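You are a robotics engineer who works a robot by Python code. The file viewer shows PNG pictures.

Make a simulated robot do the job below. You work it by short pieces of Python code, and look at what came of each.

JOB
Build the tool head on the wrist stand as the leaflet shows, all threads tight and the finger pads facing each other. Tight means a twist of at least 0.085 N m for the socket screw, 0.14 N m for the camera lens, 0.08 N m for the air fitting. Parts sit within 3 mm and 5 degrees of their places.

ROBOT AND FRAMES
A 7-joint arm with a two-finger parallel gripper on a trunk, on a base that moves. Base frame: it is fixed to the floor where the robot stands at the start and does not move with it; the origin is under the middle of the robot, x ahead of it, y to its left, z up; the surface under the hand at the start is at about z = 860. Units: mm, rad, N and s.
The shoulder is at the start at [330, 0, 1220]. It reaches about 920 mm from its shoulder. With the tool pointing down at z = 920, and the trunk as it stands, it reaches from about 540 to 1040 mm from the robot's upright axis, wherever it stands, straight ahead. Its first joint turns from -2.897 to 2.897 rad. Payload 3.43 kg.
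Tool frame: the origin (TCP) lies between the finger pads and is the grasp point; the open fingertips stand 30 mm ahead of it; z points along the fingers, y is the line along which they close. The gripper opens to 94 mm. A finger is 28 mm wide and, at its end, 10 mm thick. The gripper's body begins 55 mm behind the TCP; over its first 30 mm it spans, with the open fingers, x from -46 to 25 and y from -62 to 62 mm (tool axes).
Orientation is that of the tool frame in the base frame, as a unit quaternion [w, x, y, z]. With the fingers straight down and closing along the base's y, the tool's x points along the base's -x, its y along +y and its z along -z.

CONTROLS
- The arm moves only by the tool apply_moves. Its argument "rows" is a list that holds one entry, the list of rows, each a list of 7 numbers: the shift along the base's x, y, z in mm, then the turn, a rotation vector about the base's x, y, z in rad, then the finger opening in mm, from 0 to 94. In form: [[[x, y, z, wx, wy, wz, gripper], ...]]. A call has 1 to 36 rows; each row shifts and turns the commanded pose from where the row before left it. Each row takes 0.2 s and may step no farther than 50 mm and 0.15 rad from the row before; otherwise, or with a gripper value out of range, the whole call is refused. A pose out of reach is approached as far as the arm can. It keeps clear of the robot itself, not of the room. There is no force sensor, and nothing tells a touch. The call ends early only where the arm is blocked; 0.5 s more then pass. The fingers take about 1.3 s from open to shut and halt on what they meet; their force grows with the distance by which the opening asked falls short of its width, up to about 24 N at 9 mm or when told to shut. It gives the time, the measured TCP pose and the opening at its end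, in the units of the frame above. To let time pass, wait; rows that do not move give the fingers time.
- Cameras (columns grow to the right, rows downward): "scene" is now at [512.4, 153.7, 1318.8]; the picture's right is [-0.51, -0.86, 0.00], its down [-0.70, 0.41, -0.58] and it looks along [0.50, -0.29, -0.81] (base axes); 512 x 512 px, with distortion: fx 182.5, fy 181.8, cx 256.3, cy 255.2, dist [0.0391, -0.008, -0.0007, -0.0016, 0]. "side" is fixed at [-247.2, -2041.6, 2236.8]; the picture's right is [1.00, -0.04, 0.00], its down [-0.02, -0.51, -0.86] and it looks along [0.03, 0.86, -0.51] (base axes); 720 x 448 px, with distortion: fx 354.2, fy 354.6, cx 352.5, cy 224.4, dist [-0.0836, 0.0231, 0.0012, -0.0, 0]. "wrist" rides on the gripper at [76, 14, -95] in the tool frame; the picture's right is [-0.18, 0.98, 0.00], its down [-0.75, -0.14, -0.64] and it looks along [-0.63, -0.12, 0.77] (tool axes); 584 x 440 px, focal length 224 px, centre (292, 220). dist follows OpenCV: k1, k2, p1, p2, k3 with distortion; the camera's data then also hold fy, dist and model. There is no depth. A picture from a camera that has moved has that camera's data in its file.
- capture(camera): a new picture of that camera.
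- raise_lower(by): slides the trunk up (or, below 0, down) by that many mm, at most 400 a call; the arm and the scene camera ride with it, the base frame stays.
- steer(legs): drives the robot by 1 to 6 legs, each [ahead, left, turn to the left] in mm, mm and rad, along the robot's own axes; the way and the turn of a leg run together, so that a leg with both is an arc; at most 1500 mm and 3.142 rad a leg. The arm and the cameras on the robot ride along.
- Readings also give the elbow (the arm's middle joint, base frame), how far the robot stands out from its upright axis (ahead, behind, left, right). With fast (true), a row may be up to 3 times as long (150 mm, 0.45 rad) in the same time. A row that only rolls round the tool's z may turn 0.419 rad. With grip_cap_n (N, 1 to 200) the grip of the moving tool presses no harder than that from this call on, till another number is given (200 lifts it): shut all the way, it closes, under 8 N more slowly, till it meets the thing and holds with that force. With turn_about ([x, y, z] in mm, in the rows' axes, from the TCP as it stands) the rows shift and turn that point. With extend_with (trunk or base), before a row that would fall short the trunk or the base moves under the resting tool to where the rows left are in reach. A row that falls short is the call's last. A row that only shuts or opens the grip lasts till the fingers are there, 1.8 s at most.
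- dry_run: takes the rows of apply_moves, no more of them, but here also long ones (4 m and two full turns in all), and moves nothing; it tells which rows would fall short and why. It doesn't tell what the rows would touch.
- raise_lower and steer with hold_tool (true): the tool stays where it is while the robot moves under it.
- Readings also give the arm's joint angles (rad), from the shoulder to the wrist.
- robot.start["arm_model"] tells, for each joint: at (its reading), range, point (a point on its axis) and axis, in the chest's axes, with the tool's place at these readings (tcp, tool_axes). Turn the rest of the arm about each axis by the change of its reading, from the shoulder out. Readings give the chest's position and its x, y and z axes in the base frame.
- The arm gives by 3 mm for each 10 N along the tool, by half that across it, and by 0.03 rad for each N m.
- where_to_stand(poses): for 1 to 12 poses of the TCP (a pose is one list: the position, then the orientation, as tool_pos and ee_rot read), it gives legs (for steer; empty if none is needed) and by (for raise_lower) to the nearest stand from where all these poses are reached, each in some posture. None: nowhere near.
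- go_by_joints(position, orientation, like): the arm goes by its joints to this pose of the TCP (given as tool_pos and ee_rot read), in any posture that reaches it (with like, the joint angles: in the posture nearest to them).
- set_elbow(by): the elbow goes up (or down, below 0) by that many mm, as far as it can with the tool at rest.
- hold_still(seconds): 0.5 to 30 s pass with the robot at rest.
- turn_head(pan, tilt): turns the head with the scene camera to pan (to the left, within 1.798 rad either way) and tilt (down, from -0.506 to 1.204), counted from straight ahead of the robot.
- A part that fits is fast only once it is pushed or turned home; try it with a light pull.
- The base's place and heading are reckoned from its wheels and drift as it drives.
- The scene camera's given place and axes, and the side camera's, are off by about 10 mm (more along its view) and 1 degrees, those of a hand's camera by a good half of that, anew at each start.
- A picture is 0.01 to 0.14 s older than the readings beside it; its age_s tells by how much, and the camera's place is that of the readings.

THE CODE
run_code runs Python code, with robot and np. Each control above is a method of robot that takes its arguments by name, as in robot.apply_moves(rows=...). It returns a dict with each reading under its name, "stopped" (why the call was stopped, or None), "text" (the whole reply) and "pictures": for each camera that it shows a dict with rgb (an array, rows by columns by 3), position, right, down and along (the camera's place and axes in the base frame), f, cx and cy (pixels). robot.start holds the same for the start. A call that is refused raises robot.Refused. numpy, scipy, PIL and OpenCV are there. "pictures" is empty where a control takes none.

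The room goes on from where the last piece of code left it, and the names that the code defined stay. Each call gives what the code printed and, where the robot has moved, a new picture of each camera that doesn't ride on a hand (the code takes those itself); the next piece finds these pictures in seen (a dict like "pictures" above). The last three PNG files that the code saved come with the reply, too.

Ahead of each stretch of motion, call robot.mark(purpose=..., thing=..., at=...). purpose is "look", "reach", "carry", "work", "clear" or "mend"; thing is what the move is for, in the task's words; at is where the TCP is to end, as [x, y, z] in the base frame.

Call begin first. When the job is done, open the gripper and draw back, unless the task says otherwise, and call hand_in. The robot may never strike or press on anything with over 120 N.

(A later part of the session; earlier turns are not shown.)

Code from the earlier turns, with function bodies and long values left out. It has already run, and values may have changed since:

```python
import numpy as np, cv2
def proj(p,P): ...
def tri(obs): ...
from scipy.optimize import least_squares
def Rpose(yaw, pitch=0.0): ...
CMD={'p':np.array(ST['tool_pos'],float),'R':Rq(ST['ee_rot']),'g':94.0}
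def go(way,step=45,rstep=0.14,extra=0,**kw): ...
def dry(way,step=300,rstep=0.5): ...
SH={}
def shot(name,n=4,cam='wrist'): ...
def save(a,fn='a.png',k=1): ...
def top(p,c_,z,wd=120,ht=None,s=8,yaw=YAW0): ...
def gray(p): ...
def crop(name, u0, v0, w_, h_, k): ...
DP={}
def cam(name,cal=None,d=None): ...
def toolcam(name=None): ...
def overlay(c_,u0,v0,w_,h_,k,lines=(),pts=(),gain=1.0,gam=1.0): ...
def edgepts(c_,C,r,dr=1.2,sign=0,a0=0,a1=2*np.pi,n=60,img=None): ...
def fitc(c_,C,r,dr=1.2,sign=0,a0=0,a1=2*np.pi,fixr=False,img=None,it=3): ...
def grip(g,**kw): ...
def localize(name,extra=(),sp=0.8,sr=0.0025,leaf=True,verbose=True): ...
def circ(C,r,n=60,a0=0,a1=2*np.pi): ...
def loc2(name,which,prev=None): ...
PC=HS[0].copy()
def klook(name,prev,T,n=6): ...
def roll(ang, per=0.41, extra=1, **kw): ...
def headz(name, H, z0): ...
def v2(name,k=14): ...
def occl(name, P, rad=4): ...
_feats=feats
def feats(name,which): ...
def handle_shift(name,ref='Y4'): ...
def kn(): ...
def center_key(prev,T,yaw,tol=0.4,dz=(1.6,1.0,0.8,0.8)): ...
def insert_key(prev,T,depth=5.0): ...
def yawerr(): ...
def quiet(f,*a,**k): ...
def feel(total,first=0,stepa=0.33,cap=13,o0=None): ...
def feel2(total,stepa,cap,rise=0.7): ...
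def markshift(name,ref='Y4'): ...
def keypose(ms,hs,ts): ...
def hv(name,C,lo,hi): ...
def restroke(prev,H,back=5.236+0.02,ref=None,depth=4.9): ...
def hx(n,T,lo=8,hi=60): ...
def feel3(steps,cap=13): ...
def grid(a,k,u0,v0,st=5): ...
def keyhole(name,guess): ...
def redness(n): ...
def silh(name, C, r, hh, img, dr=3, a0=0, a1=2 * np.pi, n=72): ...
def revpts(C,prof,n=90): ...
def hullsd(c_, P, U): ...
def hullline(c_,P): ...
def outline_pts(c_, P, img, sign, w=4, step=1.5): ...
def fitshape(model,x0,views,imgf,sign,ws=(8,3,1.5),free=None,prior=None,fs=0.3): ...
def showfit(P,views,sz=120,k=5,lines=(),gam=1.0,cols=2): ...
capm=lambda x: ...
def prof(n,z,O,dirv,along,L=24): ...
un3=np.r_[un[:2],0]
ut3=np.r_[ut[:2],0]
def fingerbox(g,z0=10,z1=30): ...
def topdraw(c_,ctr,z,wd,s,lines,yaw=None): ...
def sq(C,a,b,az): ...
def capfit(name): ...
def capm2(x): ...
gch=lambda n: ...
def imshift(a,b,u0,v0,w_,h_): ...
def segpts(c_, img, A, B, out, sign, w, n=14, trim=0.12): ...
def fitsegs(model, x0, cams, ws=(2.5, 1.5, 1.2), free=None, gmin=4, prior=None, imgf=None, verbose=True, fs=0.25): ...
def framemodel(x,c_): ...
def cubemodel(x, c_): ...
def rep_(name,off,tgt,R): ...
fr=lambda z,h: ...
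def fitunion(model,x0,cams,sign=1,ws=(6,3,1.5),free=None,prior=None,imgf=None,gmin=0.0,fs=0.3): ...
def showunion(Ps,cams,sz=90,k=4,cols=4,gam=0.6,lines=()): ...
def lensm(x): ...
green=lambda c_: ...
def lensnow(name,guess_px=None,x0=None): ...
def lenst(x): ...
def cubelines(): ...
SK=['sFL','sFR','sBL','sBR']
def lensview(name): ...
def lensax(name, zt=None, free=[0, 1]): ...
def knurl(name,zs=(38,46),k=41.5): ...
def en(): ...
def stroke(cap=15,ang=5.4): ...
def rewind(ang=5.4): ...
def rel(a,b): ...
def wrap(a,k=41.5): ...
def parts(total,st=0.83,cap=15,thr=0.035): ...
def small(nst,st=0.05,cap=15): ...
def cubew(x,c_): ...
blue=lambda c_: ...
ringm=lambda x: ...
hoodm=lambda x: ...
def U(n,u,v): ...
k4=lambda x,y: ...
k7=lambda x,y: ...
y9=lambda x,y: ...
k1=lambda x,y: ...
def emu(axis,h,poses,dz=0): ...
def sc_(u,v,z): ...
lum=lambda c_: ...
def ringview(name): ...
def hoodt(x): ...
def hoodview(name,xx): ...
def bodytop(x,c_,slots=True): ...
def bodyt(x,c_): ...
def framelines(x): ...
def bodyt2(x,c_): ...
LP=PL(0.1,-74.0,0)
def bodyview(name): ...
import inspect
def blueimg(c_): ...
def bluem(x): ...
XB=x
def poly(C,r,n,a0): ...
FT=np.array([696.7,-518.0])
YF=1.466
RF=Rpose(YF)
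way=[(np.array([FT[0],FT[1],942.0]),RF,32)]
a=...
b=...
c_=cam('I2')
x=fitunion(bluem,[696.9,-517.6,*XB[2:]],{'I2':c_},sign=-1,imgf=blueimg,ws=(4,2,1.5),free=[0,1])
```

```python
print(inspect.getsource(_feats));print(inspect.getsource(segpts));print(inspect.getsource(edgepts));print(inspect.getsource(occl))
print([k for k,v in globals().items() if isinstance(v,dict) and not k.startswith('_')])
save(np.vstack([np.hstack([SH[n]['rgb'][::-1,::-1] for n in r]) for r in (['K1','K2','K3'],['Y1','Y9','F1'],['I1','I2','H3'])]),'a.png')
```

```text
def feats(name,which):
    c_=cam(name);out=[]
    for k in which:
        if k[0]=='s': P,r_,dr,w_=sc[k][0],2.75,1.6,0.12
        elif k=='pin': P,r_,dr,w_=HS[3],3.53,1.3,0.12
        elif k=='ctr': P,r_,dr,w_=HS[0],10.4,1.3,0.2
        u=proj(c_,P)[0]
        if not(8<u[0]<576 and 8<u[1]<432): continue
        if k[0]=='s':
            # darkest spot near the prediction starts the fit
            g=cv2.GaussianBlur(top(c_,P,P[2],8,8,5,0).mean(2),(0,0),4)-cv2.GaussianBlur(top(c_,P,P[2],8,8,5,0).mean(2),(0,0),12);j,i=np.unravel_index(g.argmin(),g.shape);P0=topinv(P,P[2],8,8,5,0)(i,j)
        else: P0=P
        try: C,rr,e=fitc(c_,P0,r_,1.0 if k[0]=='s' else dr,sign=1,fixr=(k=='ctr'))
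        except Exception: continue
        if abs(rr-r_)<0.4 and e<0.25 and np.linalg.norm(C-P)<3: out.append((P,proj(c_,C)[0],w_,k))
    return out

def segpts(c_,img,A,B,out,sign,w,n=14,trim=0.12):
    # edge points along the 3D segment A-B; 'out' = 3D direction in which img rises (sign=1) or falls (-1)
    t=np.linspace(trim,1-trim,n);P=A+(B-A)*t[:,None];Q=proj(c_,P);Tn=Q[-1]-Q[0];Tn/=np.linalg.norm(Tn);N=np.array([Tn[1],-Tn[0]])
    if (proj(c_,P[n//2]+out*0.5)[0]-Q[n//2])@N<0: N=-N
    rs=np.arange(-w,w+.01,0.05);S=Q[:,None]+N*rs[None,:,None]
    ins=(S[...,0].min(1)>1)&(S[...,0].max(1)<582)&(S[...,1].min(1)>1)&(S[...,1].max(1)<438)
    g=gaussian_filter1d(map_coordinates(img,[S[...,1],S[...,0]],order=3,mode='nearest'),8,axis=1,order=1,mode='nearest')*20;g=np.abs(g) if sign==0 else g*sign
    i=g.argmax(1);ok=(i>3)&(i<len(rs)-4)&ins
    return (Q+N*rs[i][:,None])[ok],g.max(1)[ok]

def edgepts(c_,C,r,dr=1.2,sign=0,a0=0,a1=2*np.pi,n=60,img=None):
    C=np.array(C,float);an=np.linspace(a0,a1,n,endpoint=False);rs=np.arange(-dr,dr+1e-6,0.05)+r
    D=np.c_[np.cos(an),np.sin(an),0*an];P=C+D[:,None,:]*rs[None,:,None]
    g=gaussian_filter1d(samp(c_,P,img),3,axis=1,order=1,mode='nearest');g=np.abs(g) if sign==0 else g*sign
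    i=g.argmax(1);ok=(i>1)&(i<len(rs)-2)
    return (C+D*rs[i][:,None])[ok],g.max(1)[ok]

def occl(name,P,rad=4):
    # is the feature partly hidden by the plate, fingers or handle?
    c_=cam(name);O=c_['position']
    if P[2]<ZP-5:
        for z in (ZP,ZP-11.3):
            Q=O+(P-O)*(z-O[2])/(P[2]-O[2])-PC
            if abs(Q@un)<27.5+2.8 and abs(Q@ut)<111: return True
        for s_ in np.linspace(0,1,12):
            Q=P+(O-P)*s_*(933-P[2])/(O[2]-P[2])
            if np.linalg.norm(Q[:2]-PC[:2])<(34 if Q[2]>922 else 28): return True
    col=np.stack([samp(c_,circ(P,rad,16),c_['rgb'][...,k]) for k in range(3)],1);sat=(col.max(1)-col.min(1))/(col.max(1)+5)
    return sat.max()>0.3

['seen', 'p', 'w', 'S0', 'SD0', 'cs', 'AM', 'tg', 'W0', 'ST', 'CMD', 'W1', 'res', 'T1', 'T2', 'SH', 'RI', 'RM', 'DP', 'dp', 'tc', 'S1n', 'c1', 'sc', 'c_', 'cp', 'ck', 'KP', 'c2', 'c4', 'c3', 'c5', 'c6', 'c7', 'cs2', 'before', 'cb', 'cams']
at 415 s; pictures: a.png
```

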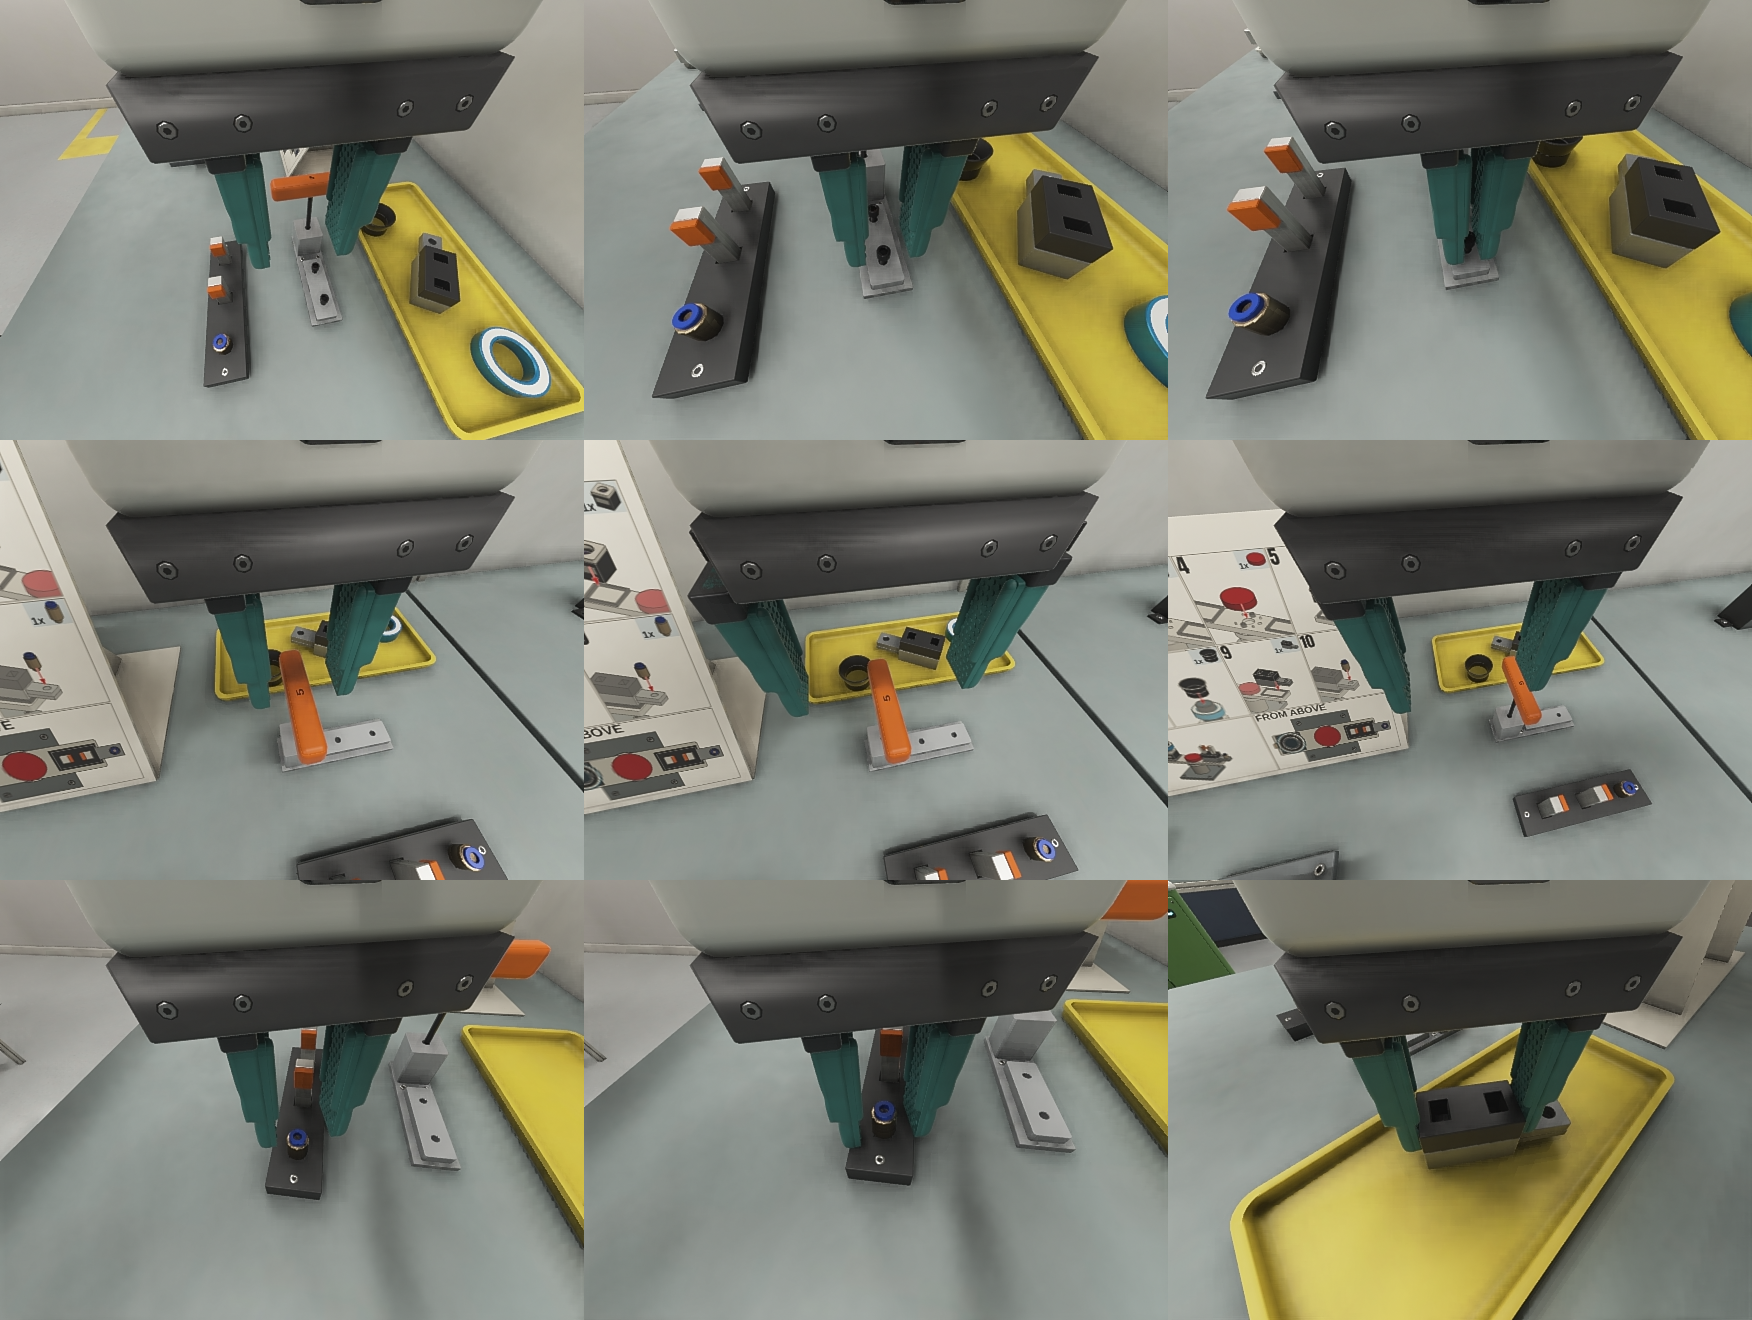

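```python
FP={}
FP['hA']=tri([U('K1',225,372),U('K2',113.5,370.5),U('I1',293.5,298.5),U('Y9',471,403),U('Y1',482,410)])
FP['hB']=tri([U('K2',162,189),U('K3',152,174.5),U('F1',359,374.5),U('H10',441.3,277)])
FP['o1']=tri([U('I1',423,220.5),U('I2',442.5,196),U('Y1',337.5,300),U('Y9',335.5,301),U('H10',455,212)])
FP['o2']=tri([U('I1',435.5,258.5),U('I2',459.5,235.5),U('Y1',372,293.5),U('Y9',369,295),U('H10',482.5,213)])
for k,v in FP.items(): print(k,v[0].round(2),v[1])
ims=[]
VN=['K1','K2','K3','K4','Y1','Y2','Y4','Y5','Y9','F1','H9','H10','I1','I2']
for k in FP:
    row=[]
    for n in VN:
        P=FP[k][0];row.append(255*(np.clip(top(cam(n),P,P[2],14,14,8,0),0,255)/255)**0.7)
    ims.append(np.hstack(row))
save(np.vstack(ims),'a.png')
```

```text
hA [ 687.6  -537.89  872.7 ] [array([0.11, 1.24]), array([ 2.33, -1.57]), array([ 0.49, -0.96]), array([0.1 , 1.63]), array([ 1.33, -0.11])]
hB [ 745.   -405.99  873.69] [array([1.4 , 0.08]), array([-0.47, -0.38]), array([0.64, 0.84]), array([-0.13, -0.12])]
o1 [ 823.98 -501.34  870.55] [array([ 0.2 , -0.01]), array([1.1, 0.8]), array([0.88, 0.19]), array([-2.24,  0.84]), array([ 1.13, -0.16])]
o2 [ 807.77 -538.18  870.75] [array([0.55, 0.13]), array([0.95, 0.8 ]), array([0.76, 0.33]), array([-1.25,  1.19]), array([ 0.39, -0.59])]
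at 415 s; pictures: a.png
```

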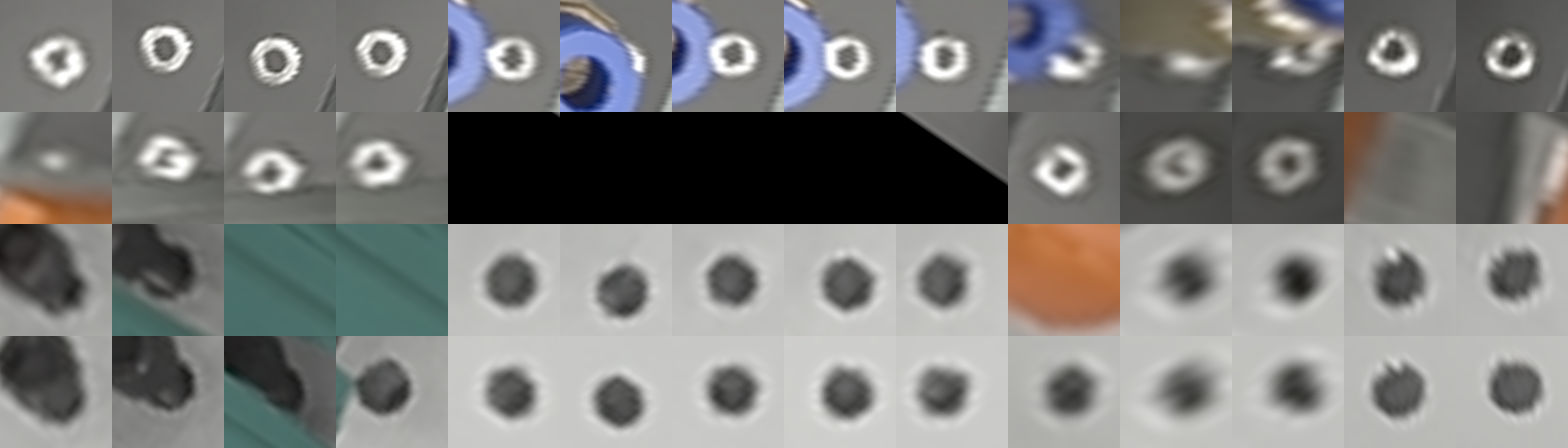

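```python
vis={'hA':['K1','K2','K3','K4','Y1','Y4','Y5','Y9','I1','I2'],'hB':['K2','K3','K4','F1','H9','H10'],'o1':['Y1','Y2','Y4','Y5','Y9','H9','H10','I1','I2'],'o2':['K4','Y1','Y2','Y4','Y5','Y9','F1','H9','H10','I1','I2']}
OB=[]
def hfeat(n,k,P):
    c_=cam(n)
    if k=='col':
        x=quiet(fitunion,bluem,[P[0],P[1],5.99,P[2]-3.45,P[2]],{n:c_},sign=-1,imgf=blueimg,ws=(4,2,1.5),free=[0,1]);return proj(c_,[x[0],x[1],P[2]])[0],0.2
    C,r,e=fitc(c_,P,3.0 if k[0]=='h' else 3.2,dr=1.5,sign=-1 if k[0]=='h' else 1)
    C,r,e=fitc(c_,C,r,dr=1.0,sign=-1 if k[0]=='h' else 1)
    return proj(c_,C)[0],0.15+e
vis['col']=['K1','K2','K3','K4','Y1','Y4','Y5','Y9','F1','H9','H10','I1','I2']
HP={k:FP[k][0].copy() for k in FP};HP['col']=np.array([696.7,-517.9,895.6])
for k in vis:
    for n in vis[k]:
        u,s=hfeat(n,k,HP[k]);OB.append((n,k,u,s))
keys=list(HP);FIX=['H9','H10','F1']
def unp(y):
    return {k:y[3*i:3*i+3] for i,k in enumerate(keys)},{n:y[3*len(keys)+6*i:3*len(keys)+6*i+6] for i,n in enumerate(VN)}
D0={n:DP.get(n,np.zeros(6)).copy() for n in VN}
def fb(y):
    P,D=unp(y);cs_={n:cam(n,d=D0[n]+D[n]) for n in VN};o=[(proj(cs_[n],P[k])[0]-u)/s for n,k,u,s in OB]
    for n in VN: o.append(D[n]/(np.array([.3]*3+[.001]*3) if n in FIX else np.array([.8]*3+[.002]*3)))
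    o.append([(P['hA'][2]-P['hB'][2])/0.1,(P['o1'][2]-P['o2'][2])/0.1])
    return np.concatenate(o)
y0=np.r_[np.concatenate([HP[k] for k in keys]),np.zeros(6*len(VN))]
s_=least_squares(fb,y0,x_scale='jac',loss='soft_l1',f_scale=2);P,D=unp(s_.x);print({k:v.round(2).tolist() for k,v in P.items()},np.sqrt(np.mean(s_.fun[:2*len(OB)]**2)))
for n in VN: print(n,(D[n]*[1,1,1,1e3,1e3,1e3]).round(2))
Cv=np.linalg.inv(s_.jac.T@s_.jac)
def g(y,n):
    P,D=unp(y);c_=cam(n,d=D0[n]+D[n]);return c_['tR'].T@(P['col']-c_['tp'])
from scipy.optimize import approx_fprime
for n in ['I1','I2']:
    J=approx_fprime(s_.x,lambda y:g(y,n),1e-5);print(n,g(s_.x,n).round(2),np.sqrt(np.diag(J@Cv@J.T)).round(2))
HP=P;HD={n:D0[n]+D[n] for n in VN}
```

```text
{'hA': [687.96, -537.97, 873.95], 'hB': [744.92, -405.56, 874.02], 'o1': [823.51, -501.67, 871.51], 'o2': [807.65, -538.34, 871.54], 'col': [696.85, -517.9, 895.81]} 0.5190174477469501
K1 [ 0.64  0.3  -0.41  0.66 -0.8  -0.31]
K2 [-1.13  0.21  0.3   0.61 -0.17  0.18]
K3 [ 0.31 -0.09  0.3  -0.98 -0.24 -0.56]
K4 [-0.51 -0.8   0.22 -0.9   0.29 -0.08]
Y1 [ 0.2   0.03 -0.57 -0.16  0.08 -0.44]
Y2 [ 1.11  0.14  0.45 -0.26 -0.33  0.39]
Y4 [-0.04 -0.1  -0.09 -0.31  0.42 -0.57]
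Y5 [ 0.4   0.26 -0.02 -0.02  1.12  0.03]
Y9 [ 0.12 -1.7  -0.66 -1.39 -0.15 -0.37]
F1 [ 0.06  0.08 -0.13  0.37 -0.31 -0.19]
H9 [-0.09 -0.03  0.06 -0.4   0.21 -0.19]
H10 [-0.19  0.08  0.13 -0.34  0.45 -0.28]
I1 [-0.02 -0.32  0.22  0.02 -1.16  1.01]
I2 [ 0.54  0.63 -0.22 -0.04  0.23  1.27]
I1 [ 0.52  1.04 47.04] [0.23 0.14 0.42]
I2 [ 1.28  0.09 14.69] [0.24 0.13 0.34]
at 415 s; pictures: none, as the robot has not moved
```

```python
def lochold(n,ks=('hA','o1','o2','col'),sp=0.8):
    ex=[]
    for k in ks:
        u,s=hfeat(n,k,HP[k]);ex.append((HP[k],u,s))
    localize(n,ex,leaf=False,sp=sp,sr=0.002);return cam(n)
go([(CMD['p']+1.05*RF[:,0],RF,26)],extra=1)
shot('I3',6);c_=lochold('I3');print('tool',c_['tR'].T@(HP['col']-c_['tp']))
```

```text
t 416.2 tcp [ 696.3 -517.9  910.7] err [0.41 1.24 1.1 ] rerr(mrad) [3.27 8.33 2.9 ] open 25.7 q [-1.16 -0.9   1.01  2.08  0.74 -1.52 -0.97] stopped None
I3 n 0 d [ 0.44 -0.51 -0.83 -0.26  0.02  1.09] sd [0.11 0.18 0.26] med 0.11 extra [0.27 0.1  0.03 0.12]
tool [-0.26  0.16 14.31]
at 416 s; pictures: scene, side
```

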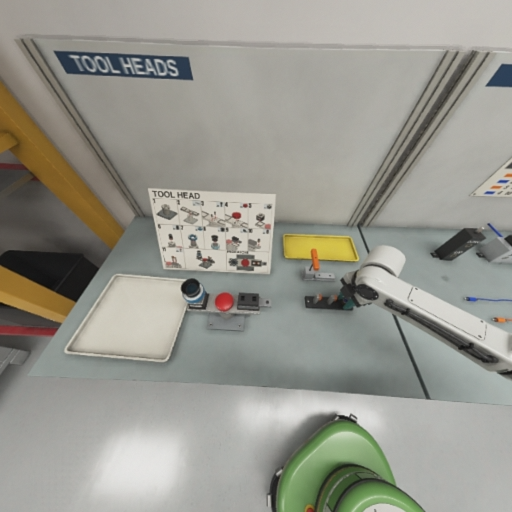

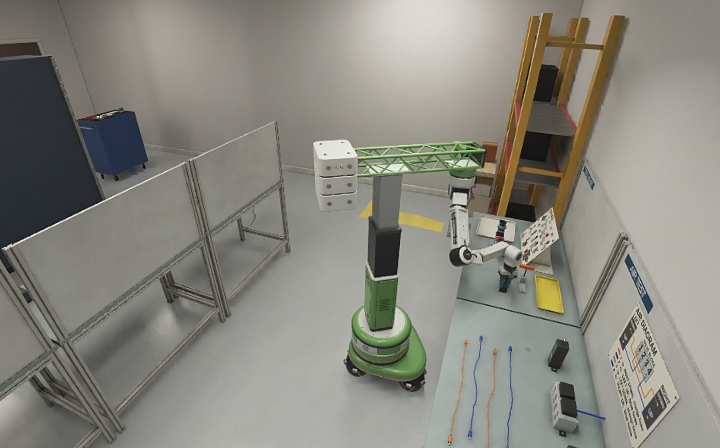

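```python
grip(0,grip_cap_n=20)
shot('I4',8);c_=lochold('I4',ks=('hA','o1','o2'));tcol=c_['tR'].T@(HP['col']-c_['tp']);print('tool',tcol)
tc_=toolcam('I4')
def colin(name,z,free=[0,1]):
    return fitunion(bluem,[0,0,5.99,z,z+3.45],{name:toolcam(name)},sign=-1,imgf=blueimg,ws=(3,2,1.5),free=free)
x=colin('I4',tcol[2]);x3=colin('I3',14.31)
save(np.hstack([overlay(toolcam(n),265,195,70,80,9,[(hullline(tc_,bluem(xx)[0]),(0,255,0))],gam=0.5) for n,xx in (('I3',x3),('I4',x))]),'a.png')
```

```text
t 417.4 tcp [ 696.6 -517.9  910.9] err [0.71 1.24 1.3 ] rerr(mrad) [3.27 8.33 2.9 ] open 15.0 q [-1.17 -0.9   1.02  2.08  0.74 -1.52 -0.97] stopped None
I4 n 0 d [ 0.68 -0.15 -0.93  0.03 -0.1   1.83] sd [0.17 0.19 0.3 ] med 0.09 extra [0.19 0.03 0.09]
tool [ 0.11  0.64 14.41]
fit [-0.01, -0.1, 5.99, 14.41, 17.86] {'I4': (34, 0.26)}
fit [-0.19, 0.08, 5.99, 14.31, 17.76] {'I3': (43, 0.19)}
at 417 s; pictures: scene, side, a.png
```

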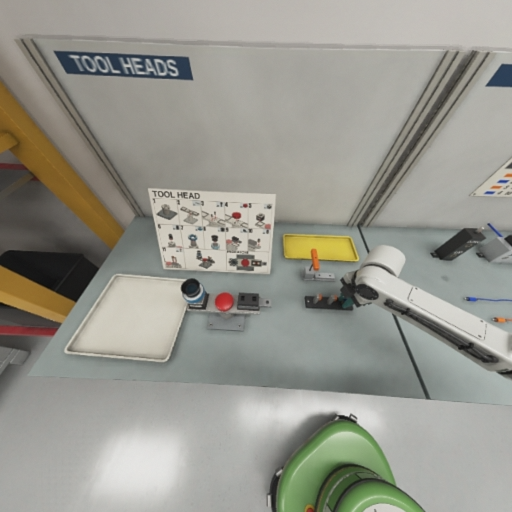

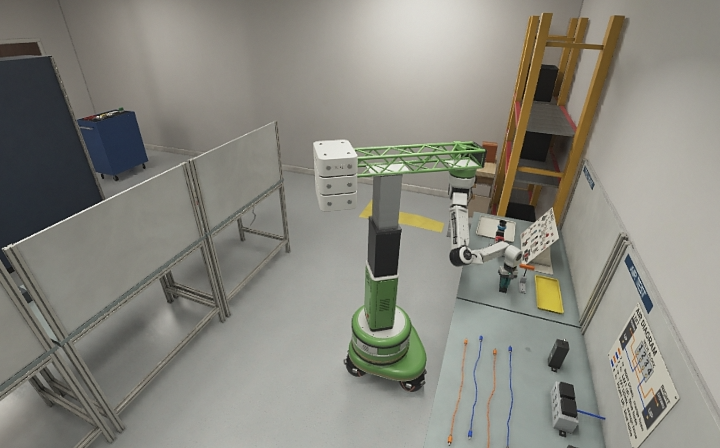

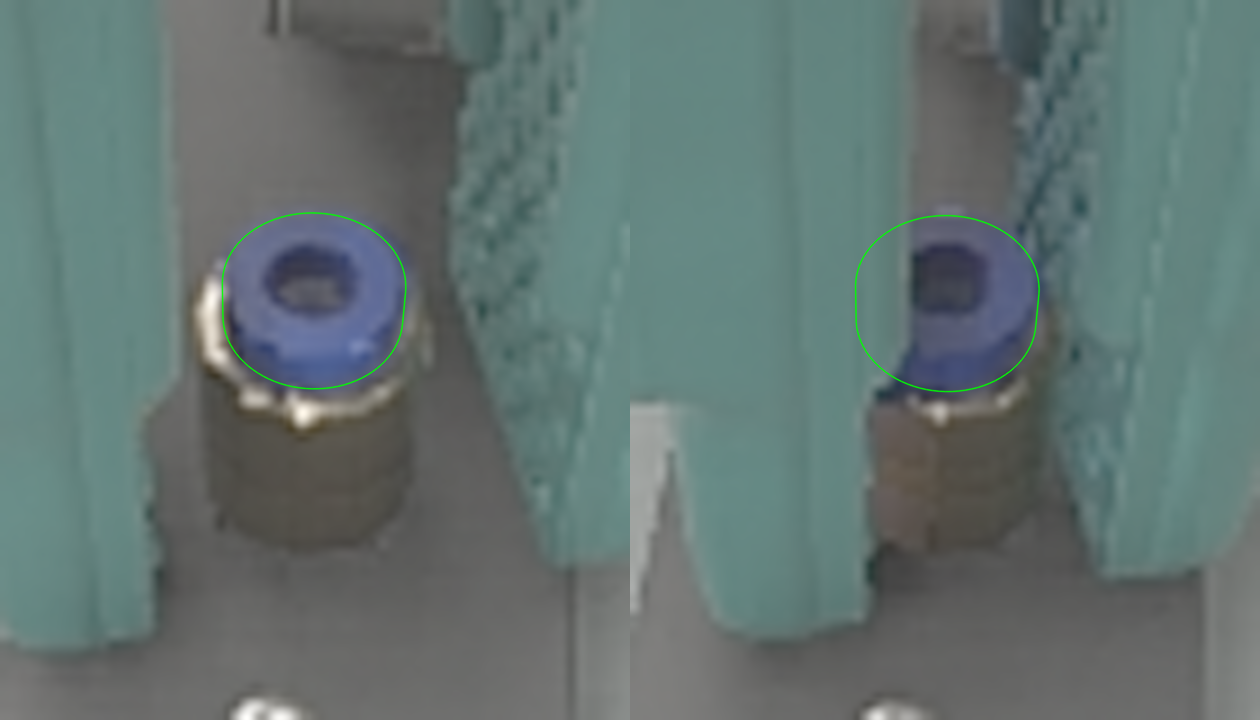

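```python
print([ (j.get('range')) for j in robot.start['arm_model']['joints']] if 'joints' in robot.start['arm_model'] else robot.start['arm_model'])
PORT=np.array([757.8,-250.1,965.8])
Y0=4.16
p0=CMD['p'].copy();hov=np.array([PORT[0]-0.5,PORT[1]-0.5,1029.0])
m0=np.r_[p0[:2],975]
way=[(np.r_[p0[:2],935],RF,0),(m0,Rpose(YF+0.25),0),((m0+hov)/2+[0,0,12],Rpose((YF+0.25+Y0)/2),0),(hov,Rpose(Y0),0)]
low=hov-[0,0,26]
dry(way+[(low,Rpose(Y0),0),(low,Rpose(Y0-2),0),(low,Rpose(Y0-4),0),(low,Rpose(Y0-5.76),0)])
```

```text
{'at': [-1.18787, -1.14651, 1.78006, 2.30872, 1.37549, -2.00137, 0.26773], 'range': [[-2.86234, 2.86234], [-1.15192, 2.16421], [-2.56563, 2.56563], [0.03491, 2.56563], [-2.86234, 2.86234], [-2.00713, 2.00713], [-3.00197, 3.00197]], 'point': [[-0.1, 0.1, 100.3], [-0.1, 0.1, 0.3], [-38.0, -94.0, -45.6], [-93.6, -330.2, -145.3], [11.3, -339.7, -108.1], [224.5, -348.4, -14.8], [224.5, -348.4, -84.8]], 'axis': [[0.0001, -0.0001, -1.0], [0.9276, -0.3737, 0.0001], [-0.3405, -0.8454, -0.4116], [-0.3433, -0.2958, 0.8914], [0.8767, 0.2396, 0.4171], [0.2639, -0.9645, -0.0006], [-0.0005, 0.0005, -1.0]], 'slides': [False, False, False, False, False, False, False], 'tcp': [224.4, -348.3, -219.8], 'tool_axes': [[-1.0, 0.0006, 0.0005], [0.0006, 1.0, 0.0005], [-0.0005, 0.0005, -1.0]]}
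21 every row is in reach
at 417 s; pictures: scene, side
```

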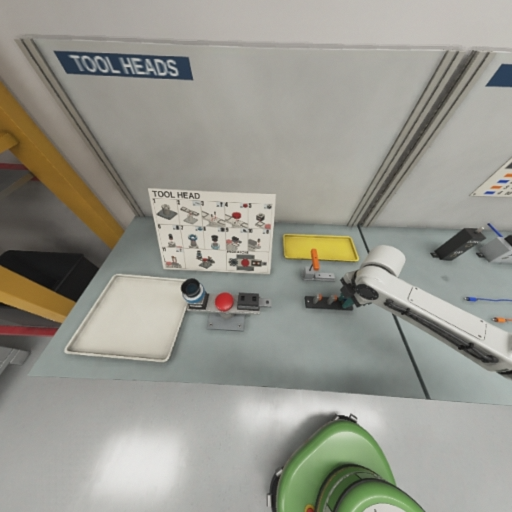

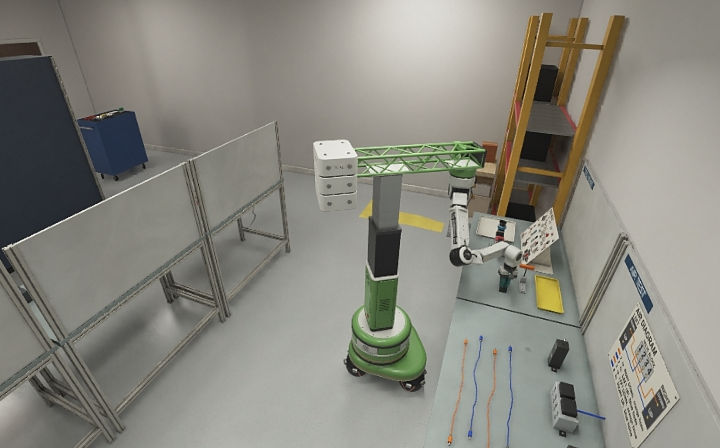

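```python
robot.mark(purpose='carry',thing='air fitting',at=[757.8,-250.1,1007.0])
go([(np.r_[p0[:2],935],RF,0,13)],grip_cap_n=20)
shot('I5',6);sh=imshift('I4','I5',297,220,14,26);print('in hand',sh)
if np.abs(sh).max()<1.0:
    go(way[1:],step=40,rstep=0.145,extra=1,grip_cap_n=20)
    shot('I6',8);print('in hand',imshift('I4','I6',297,220,14,26))
    save(SH['I6']['rgb'][::-1,::-1],'a.png',2)
    save(np.hstack([255*(np.clip(crop(n,265,205,70,80,7),0,255)/255)**0.5 for n in ('I4','I5','I6')]),'b.png')
```

```text
t 418.2 tcp [ 696.6 -518.1  935.8] err [0.71 1.04 0.8 ] rerr(mrad) [3.27 8.33 2.9 ] open 14.9 q [-1.16 -0.93  1.05  2.14  0.77 -1.57 -0.95] stopped None
in hand [0.05 0.05]
t 422.7 tcp [ 757.3 -249.8 1031.5] err [0.  0.8 2.5] rerr(mrad) [-6.01 -5.65  1.03] open 14.9 q [-2.   -1.07  1.22  2.33  0.97 -1.69 -2.74] stopped None
Traceback (most recent call last):
  File "code239", line 6, in <module>
    shot('I6',8);print('in hand',imshift('I4','I6',297,220,14,26))
                                 ~~~~~~~^^^^^^^^^^^^^^^^^^^^^^^^^
  File "code148", line 3, in imshift
    W=np.eye(2,3,dtype=np.float32);cc,W=cv2.findTransformECC(A,B,W,cv2.MOTION_TRANSLATION,(3,100,1e-6),None,1);return W[:,2].round(2)
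                                        ~~~~~~~~~~~~~~~~~~~~^^^^^^^^^^^^^^^^^^^^^^^^^^^^^^^^^^^^^^^^^^^^^^^^^^
cv2.error: OpenCV(4.12.0) /io/opencv/modules/video/src/ecc.cpp:589: error: (-7:Iterations do not converge) The algorithm stopped before its convergence. The correlation is going to be minimized. Images may be uncorrelated or non-overlapped in function 'findTransformECC'
at 423 s; pictures: scene, side
```

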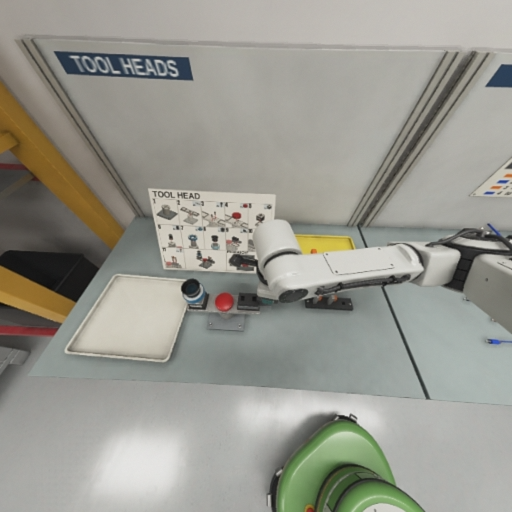

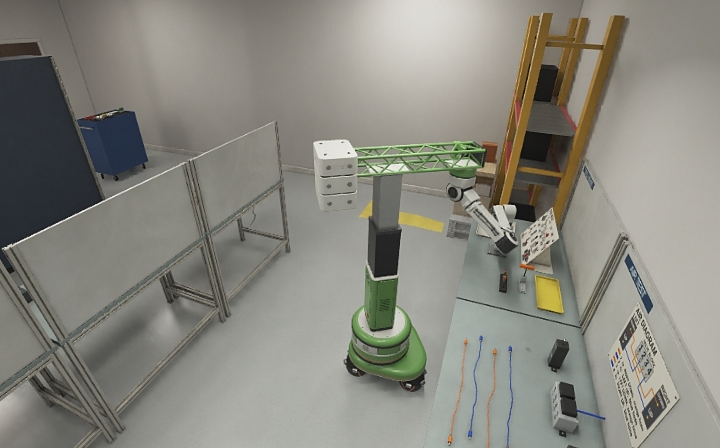

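```python
save(SH['I6']['rgb'][::-1,::-1],'a.png',2)
save(np.hstack([255*(np.clip(crop(n,265,205,70,90,7),0,255)/255)**0.5 for n in ('I4','I5','I6')]),'b.png')
```

```text
at 423 s; pictures: a.png, b.png
```

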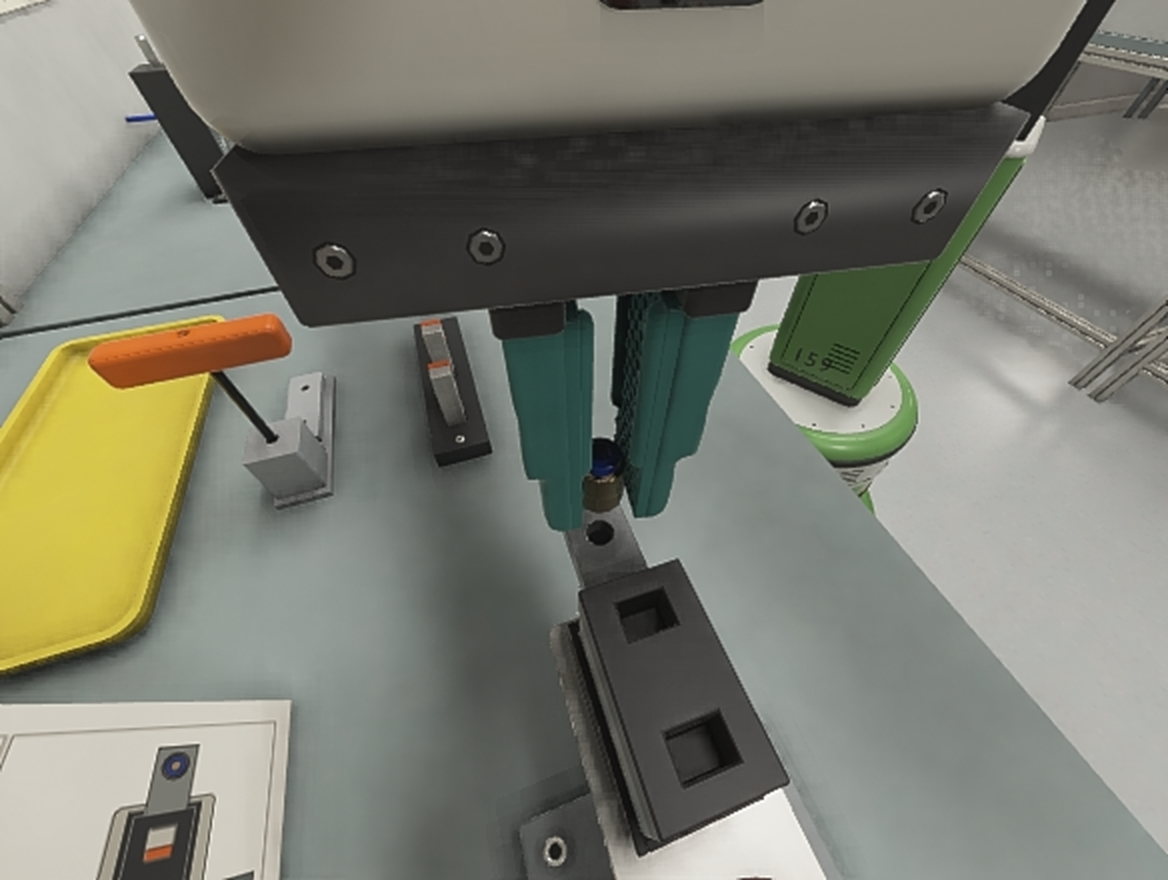

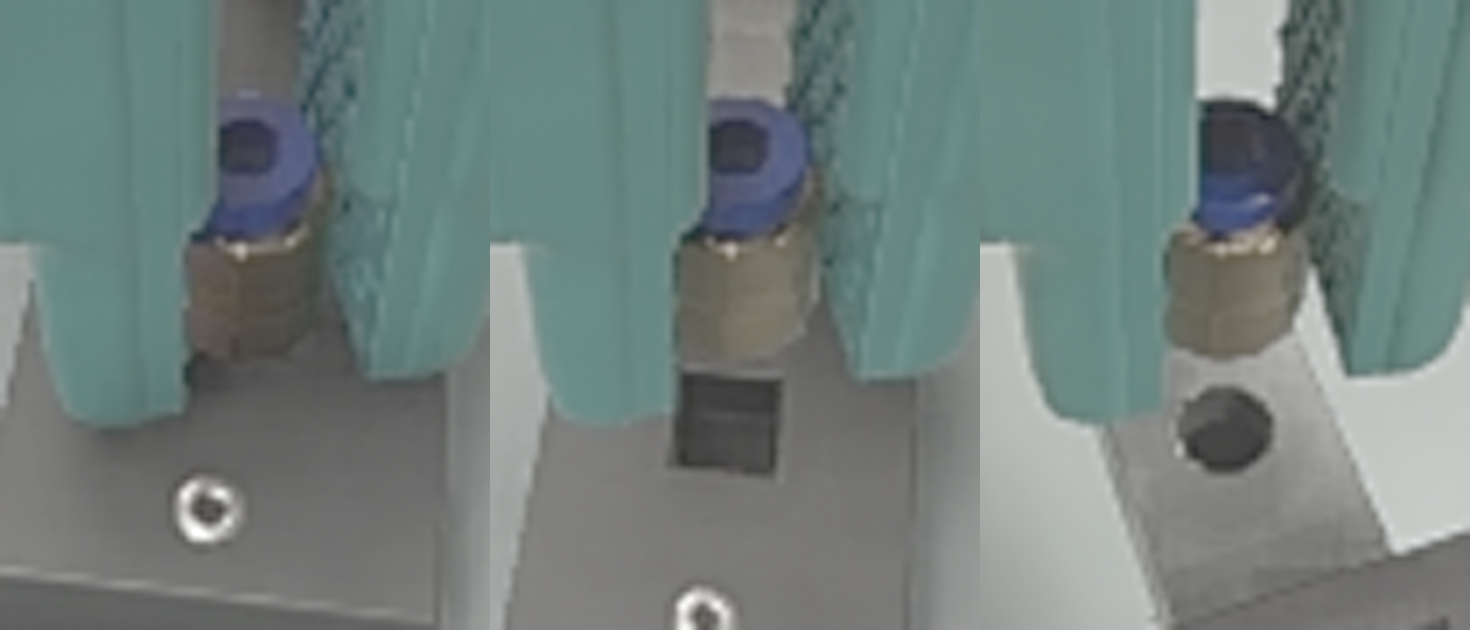

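```python
loc2('I6',SK)
c_=cam('I6')
AZB=np.arctan2(ut3[1],ut3[0])
xb0=[*(LP[:2]+0.4*un3[:2]+0.2*ut3[:2]),986.3,AZB,30,17,17.1,5.85,8.1]
xb=fitsegs(bodytop,xb0,{'I6':c_},ws=(4,2.5,1.5),free=[0,1,3])
xb2=fitsegs(bodytop,xb,{'I6':c_},ws=(2,1.5),free=[0,1,3,4,5,6,7,8])
xb3=fitsegs(bodytop,xb,{'I6':c_},ws=(2,1.5),free=[0,1,2,3,7,8])
print((np.array(xb2[:3])-PC)@un3,(np.array(xb2[:3])-PC)@ut3,xb2[3]-AZB)
C,r,e=fitc(c_,PORT,5.2,dr=2,sign=1);print(C,r,e,(C-PC)@un3,(C-PC)@ut3)
ls=[(np.array([s[0],s[1]]),(0,255,0)) for s in bodytop(xb2,c_)]+[(circ(C,r),(0,255,0))]
save(overlay(c_,265,245,145,185,6,ls,gam=0.55),'a.png')
save(255*(np.clip(crop('I6',265,245,145,185,6),0,255)/255)**0.45,'b.png')
```

```text
['sBR'] I6 n 7 d [ 0.44  0.55 -0.7   0.94  0.2   4.52] sd [0.31 0.37 0.35] med 0.06 extra [0.04]
fit [779.493, -197.83, 986.3, 1.159, 30.0, 17.0, 17.1, 5.85, 8.1] {'I6': (168, 0.2)}
fit [779.514, -197.829, 986.3, 1.161, 30.408, 16.96, 17.007, 5.95, 8.17] {'I6': (168, 0.12)}
fit [779.364, -197.867, 985.813, 1.159, 30.0, 17.0, 17.1, 5.965, 8.188] {'I6': (167, 0.14)}
-0.3783129728702509 -73.89533025042283 -0.002840254354219862
[ 756.52 -249.66  965.8 ] 5.287296937498149 0.08258606386447687 -0.9782707282594496 -130.59308340756886
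at 423 s; pictures: a.png, b.png
```

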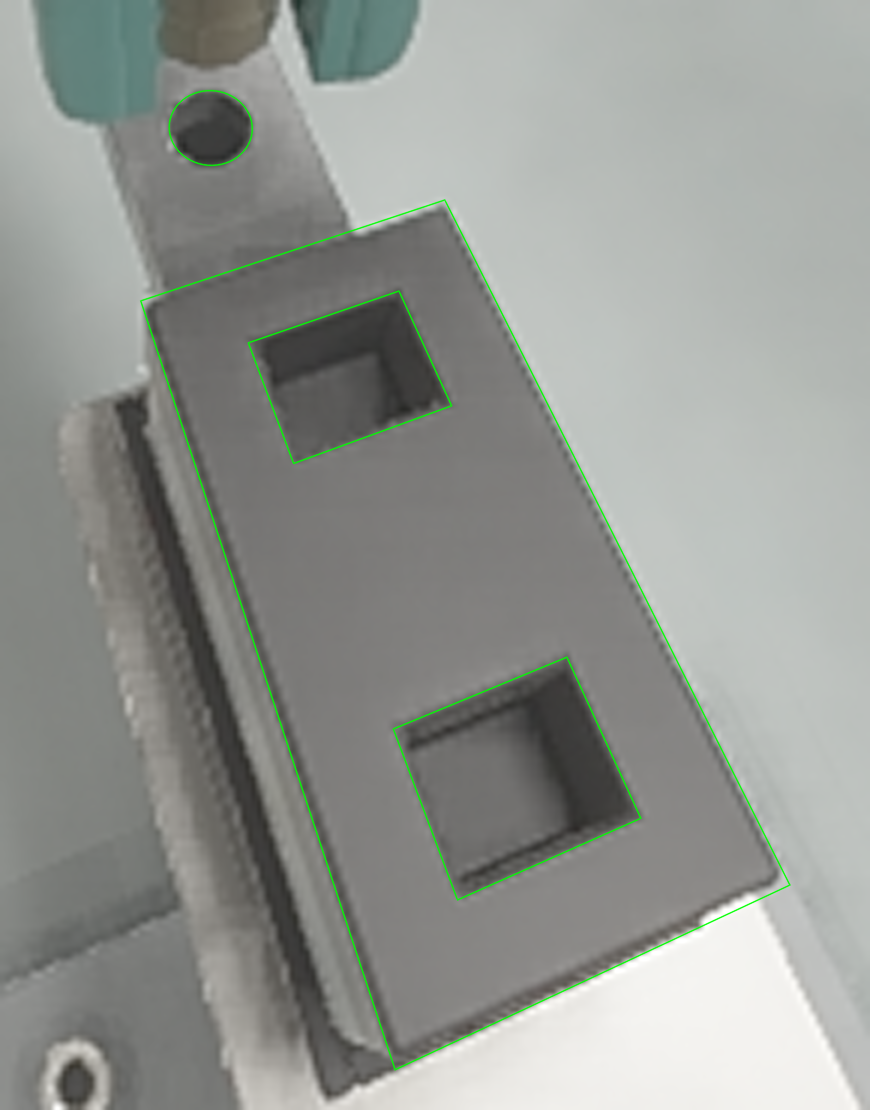

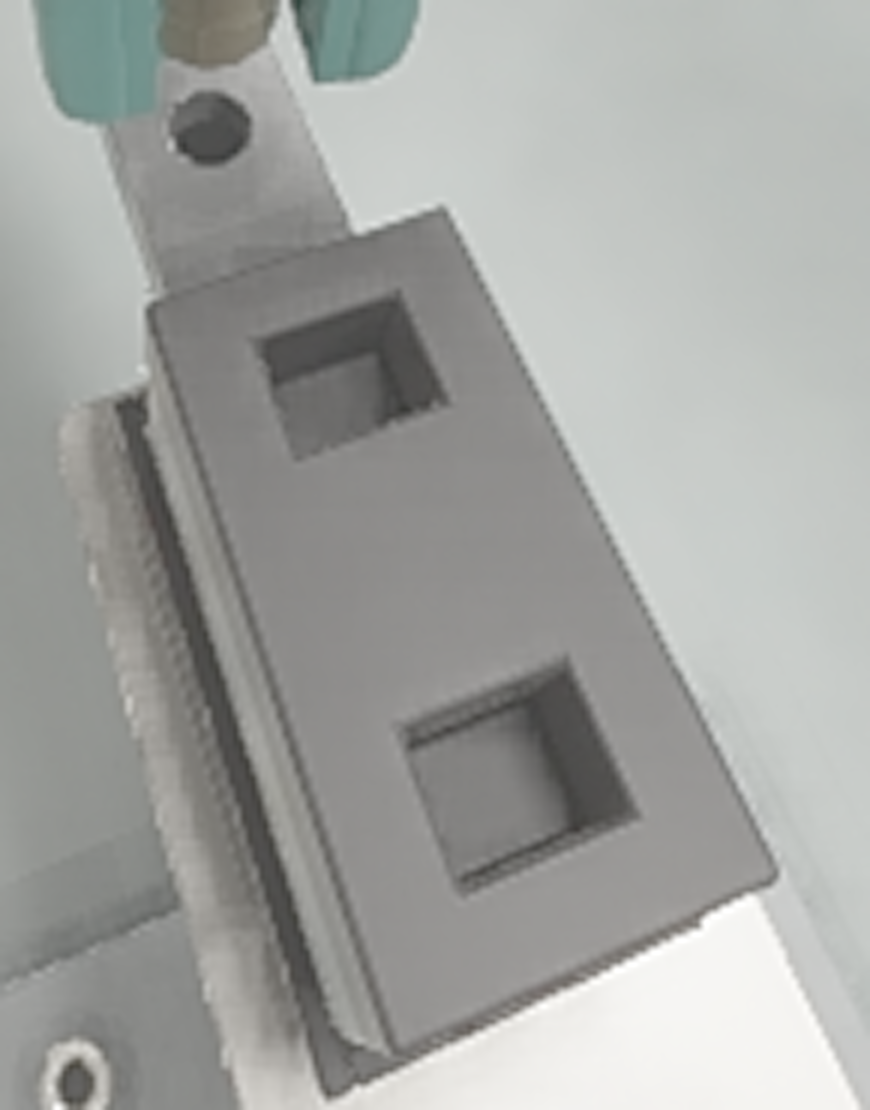

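```python
def bodyseg(x,c_):
    S=bodytop(x,c_);return S
res_={}
for n in ['H10','I6']:
    c_=cam(n);x=fitsegs(bodytop,[*xb[:4],30.2,17.0,17.05,5.92,8.17],{n:c_},ws=(2.5,1.5),free=[0,1,3]);res_[n]=x
    C,r,e=fitc(c_,PORT,5.2,dr=2,sign=1);u=np.array([np.cos(x[3]),np.sin(x[3]),0]);v=np.array([-u[1],u[0],0]);O=c_['position']-x[:3];D=C-x[:3]
    print(n,'port in body',[round(D@u,2),round(D@v,2)],'per mm up',((O-D)@u/(O-D)[2]).round(3),((O-D)@v/(O-D)[2]).round(3),'r',round(r,2),'centre n,t',((x[:3]-PC)@un3).round(2),((x[:3]-PC)@ut3).round(2))
c_=cam('H10');save(overlay(c_,195,225,155,85,8,[(np.array([s[0],s[1]]),(0,255,0)) for s in bodytop(res_['H10'],c_)],gam=0.5),'a.png')
# port floor depth
for n in ['H10','I6']:
    c_=cam(n);C,r,e=fitc(c_,PORT,5.2,dr=2,sign=1);u=np.array([583,439])-proj(c_,C)[0]
    ims=[overlay(c_,int(u[0]-12),int(u[1]-12),25,25,14,[(circ(C-[0,0,d],5.0),(0,255,0))],gam=0.4) for d in (4,5,6,7)]
    save(np.hstack(ims),'b.png' if n=='H10' else 'c.png')
```

```text
fit [780.632, -198.321, 986.3, 1.156, 30.2, 17.0, 17.05, 5.92, 8.17] {'H10': (121, 0.36)}
H10 port in body [np.float64(-56.09), np.float64(0.03)] per mm up 0.106 0.505 r 5.22 centre n,t 0.84 -73.9
fit [779.497, -197.831, 986.3, 1.16, 30.2, 17.0, 17.05, 5.92, 8.17] {'I6': (168, 0.13)}
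I6 port in body [np.float64(-56.69), np.float64(0.39)] per mm up 0.498 -0.199 r 5.29 centre n,t -0.39 -73.9
at 423 s; pictures: a.png, b.png, c.png
```

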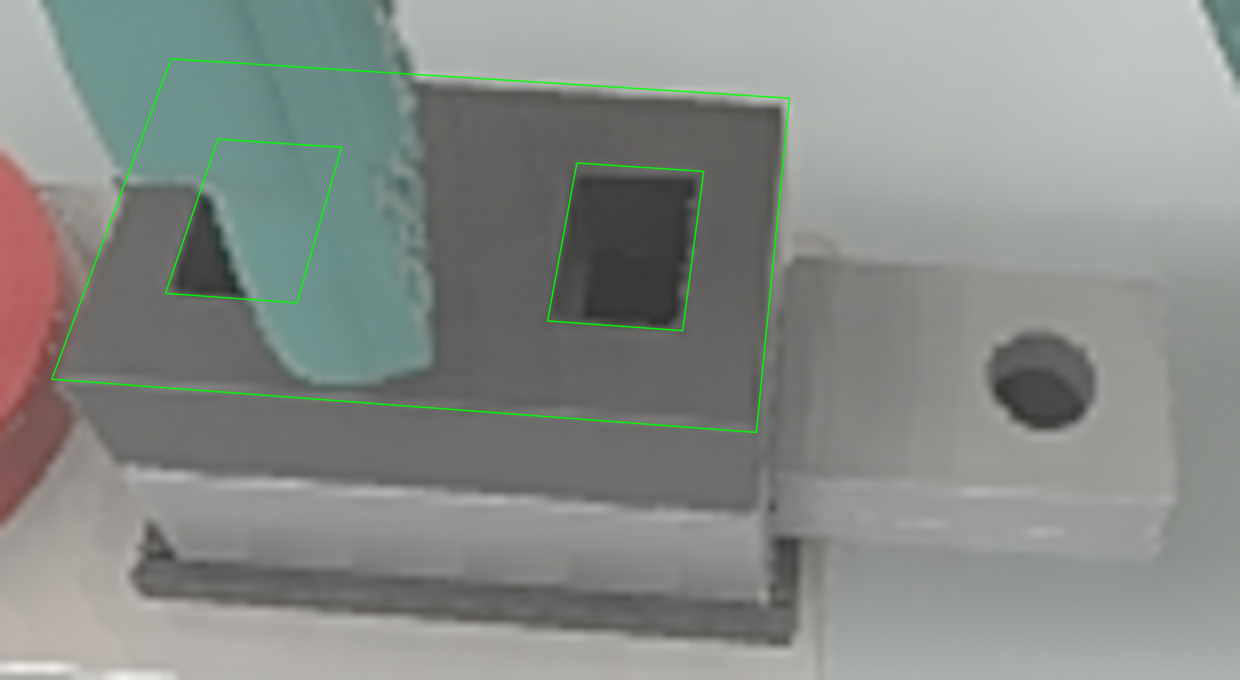

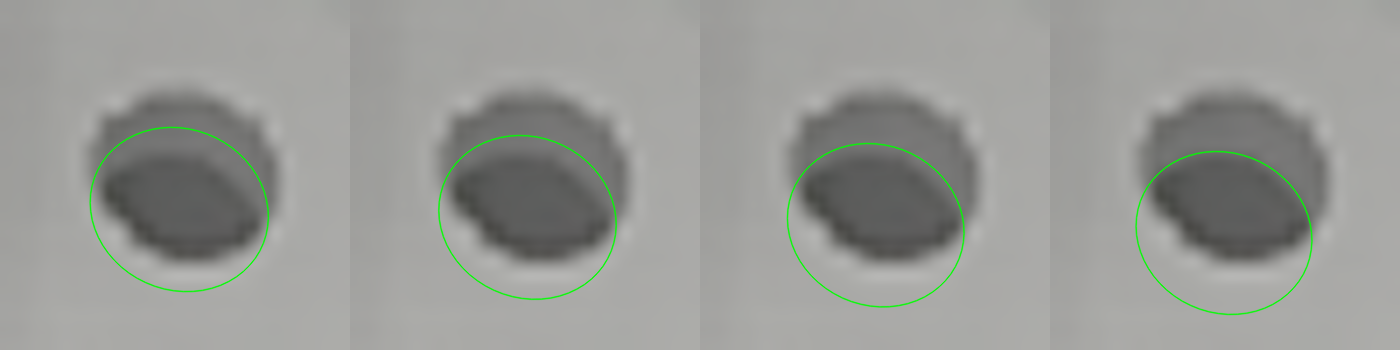

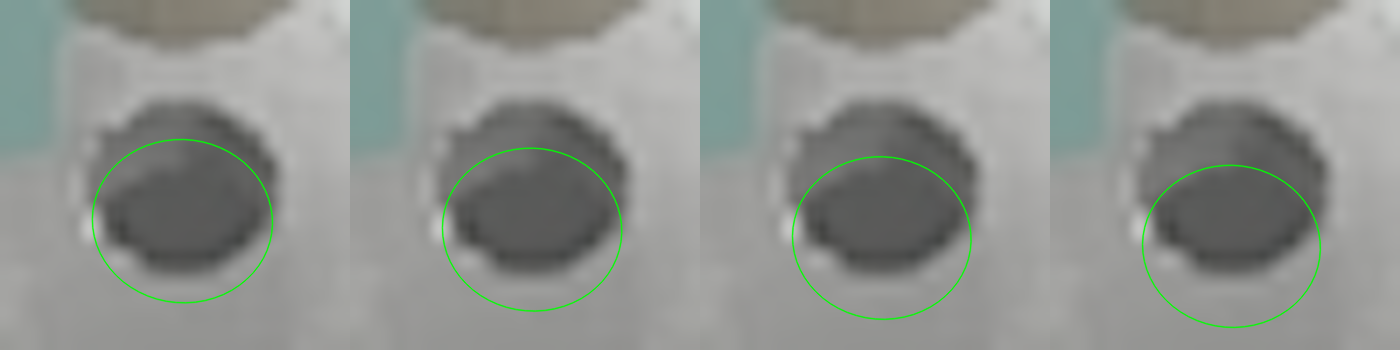

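```python
obs=[]
for n in ['H7','H8','H9','H10','I6']:
    c_=cam(n);C,r,e=fitc(c_,PORT,5.2,dr=2,sign=1);obs.append((c_,*proj(c_,C)[0]))
X,e=tri(obs);print(X,e,(X-PC)@un3,(X-PC)@ut3)
ax4=cam('I4')['tR'].T@np.array([0,0,-1.]);print('axis in tool',ax4)
# brass silhouette in the hand
def brass(x): return [revpts(x[:2],[(x[2],x[3]),(x[2],x[4])])]
def warm(c_): r=c_['rgb'];return (r[...,0]-r[...,2])*3
tc6=toolcam('I6')
xs=fitunion(brass,[0,0,8.05,18.5,36.2],{'I6':tc6},sign=1,ws=(1.5,1.2),free=[0,1],gmin=8)
save(overlay(tc6,280,210,45,55,16,[(hullline(tc6,brass(xs)[0]),(0,255,0)),(hullline(tc6,bluem([0,0,5.99,14.41,17.86])[0]),(255,0,0)),(circ([0,0,42.7],4.6),(255,255,0))],gam=0.55),'a.png')
c_=cam('I6');PZ=967.4;PORT6,r,e=fitc(c_,[*PORT[:2],PZ],5.2,dr=2,sign=1);print(PORT6,r)
OFFS=np.array([-0.01+ax4[0]*26,0.0,42.7]);print(OFFS)
rep_('I6',OFFS,PORT6,CMD['R'])
```

```text
[ 757.17 -249.06  967.36] [array([0.02, 0.1 ]), array([-0.03,  0.  ]), array([0.01, 0.17]), array([ 0.03, -0.28]), array([ 0.05, -0.04])] -0.6200818287061222 -129.7918971685812
axis in tool [ 0.   -0.01  1.  ]
fit [-1.06, -0.24, 8.05, 18.5, 36.2] {'I6': (39, 0.24)}
[ 757.13 -249.05  967.4 ] 5.234228391653278
[ 0.04  0.   42.7 ]
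d [ 1.08 -0.43 20.53] n,t 1.16 0.03 rot mrad [-5.5 -4.2  4.9] zerr 1.63
at 423 s; pictures: a.png
```

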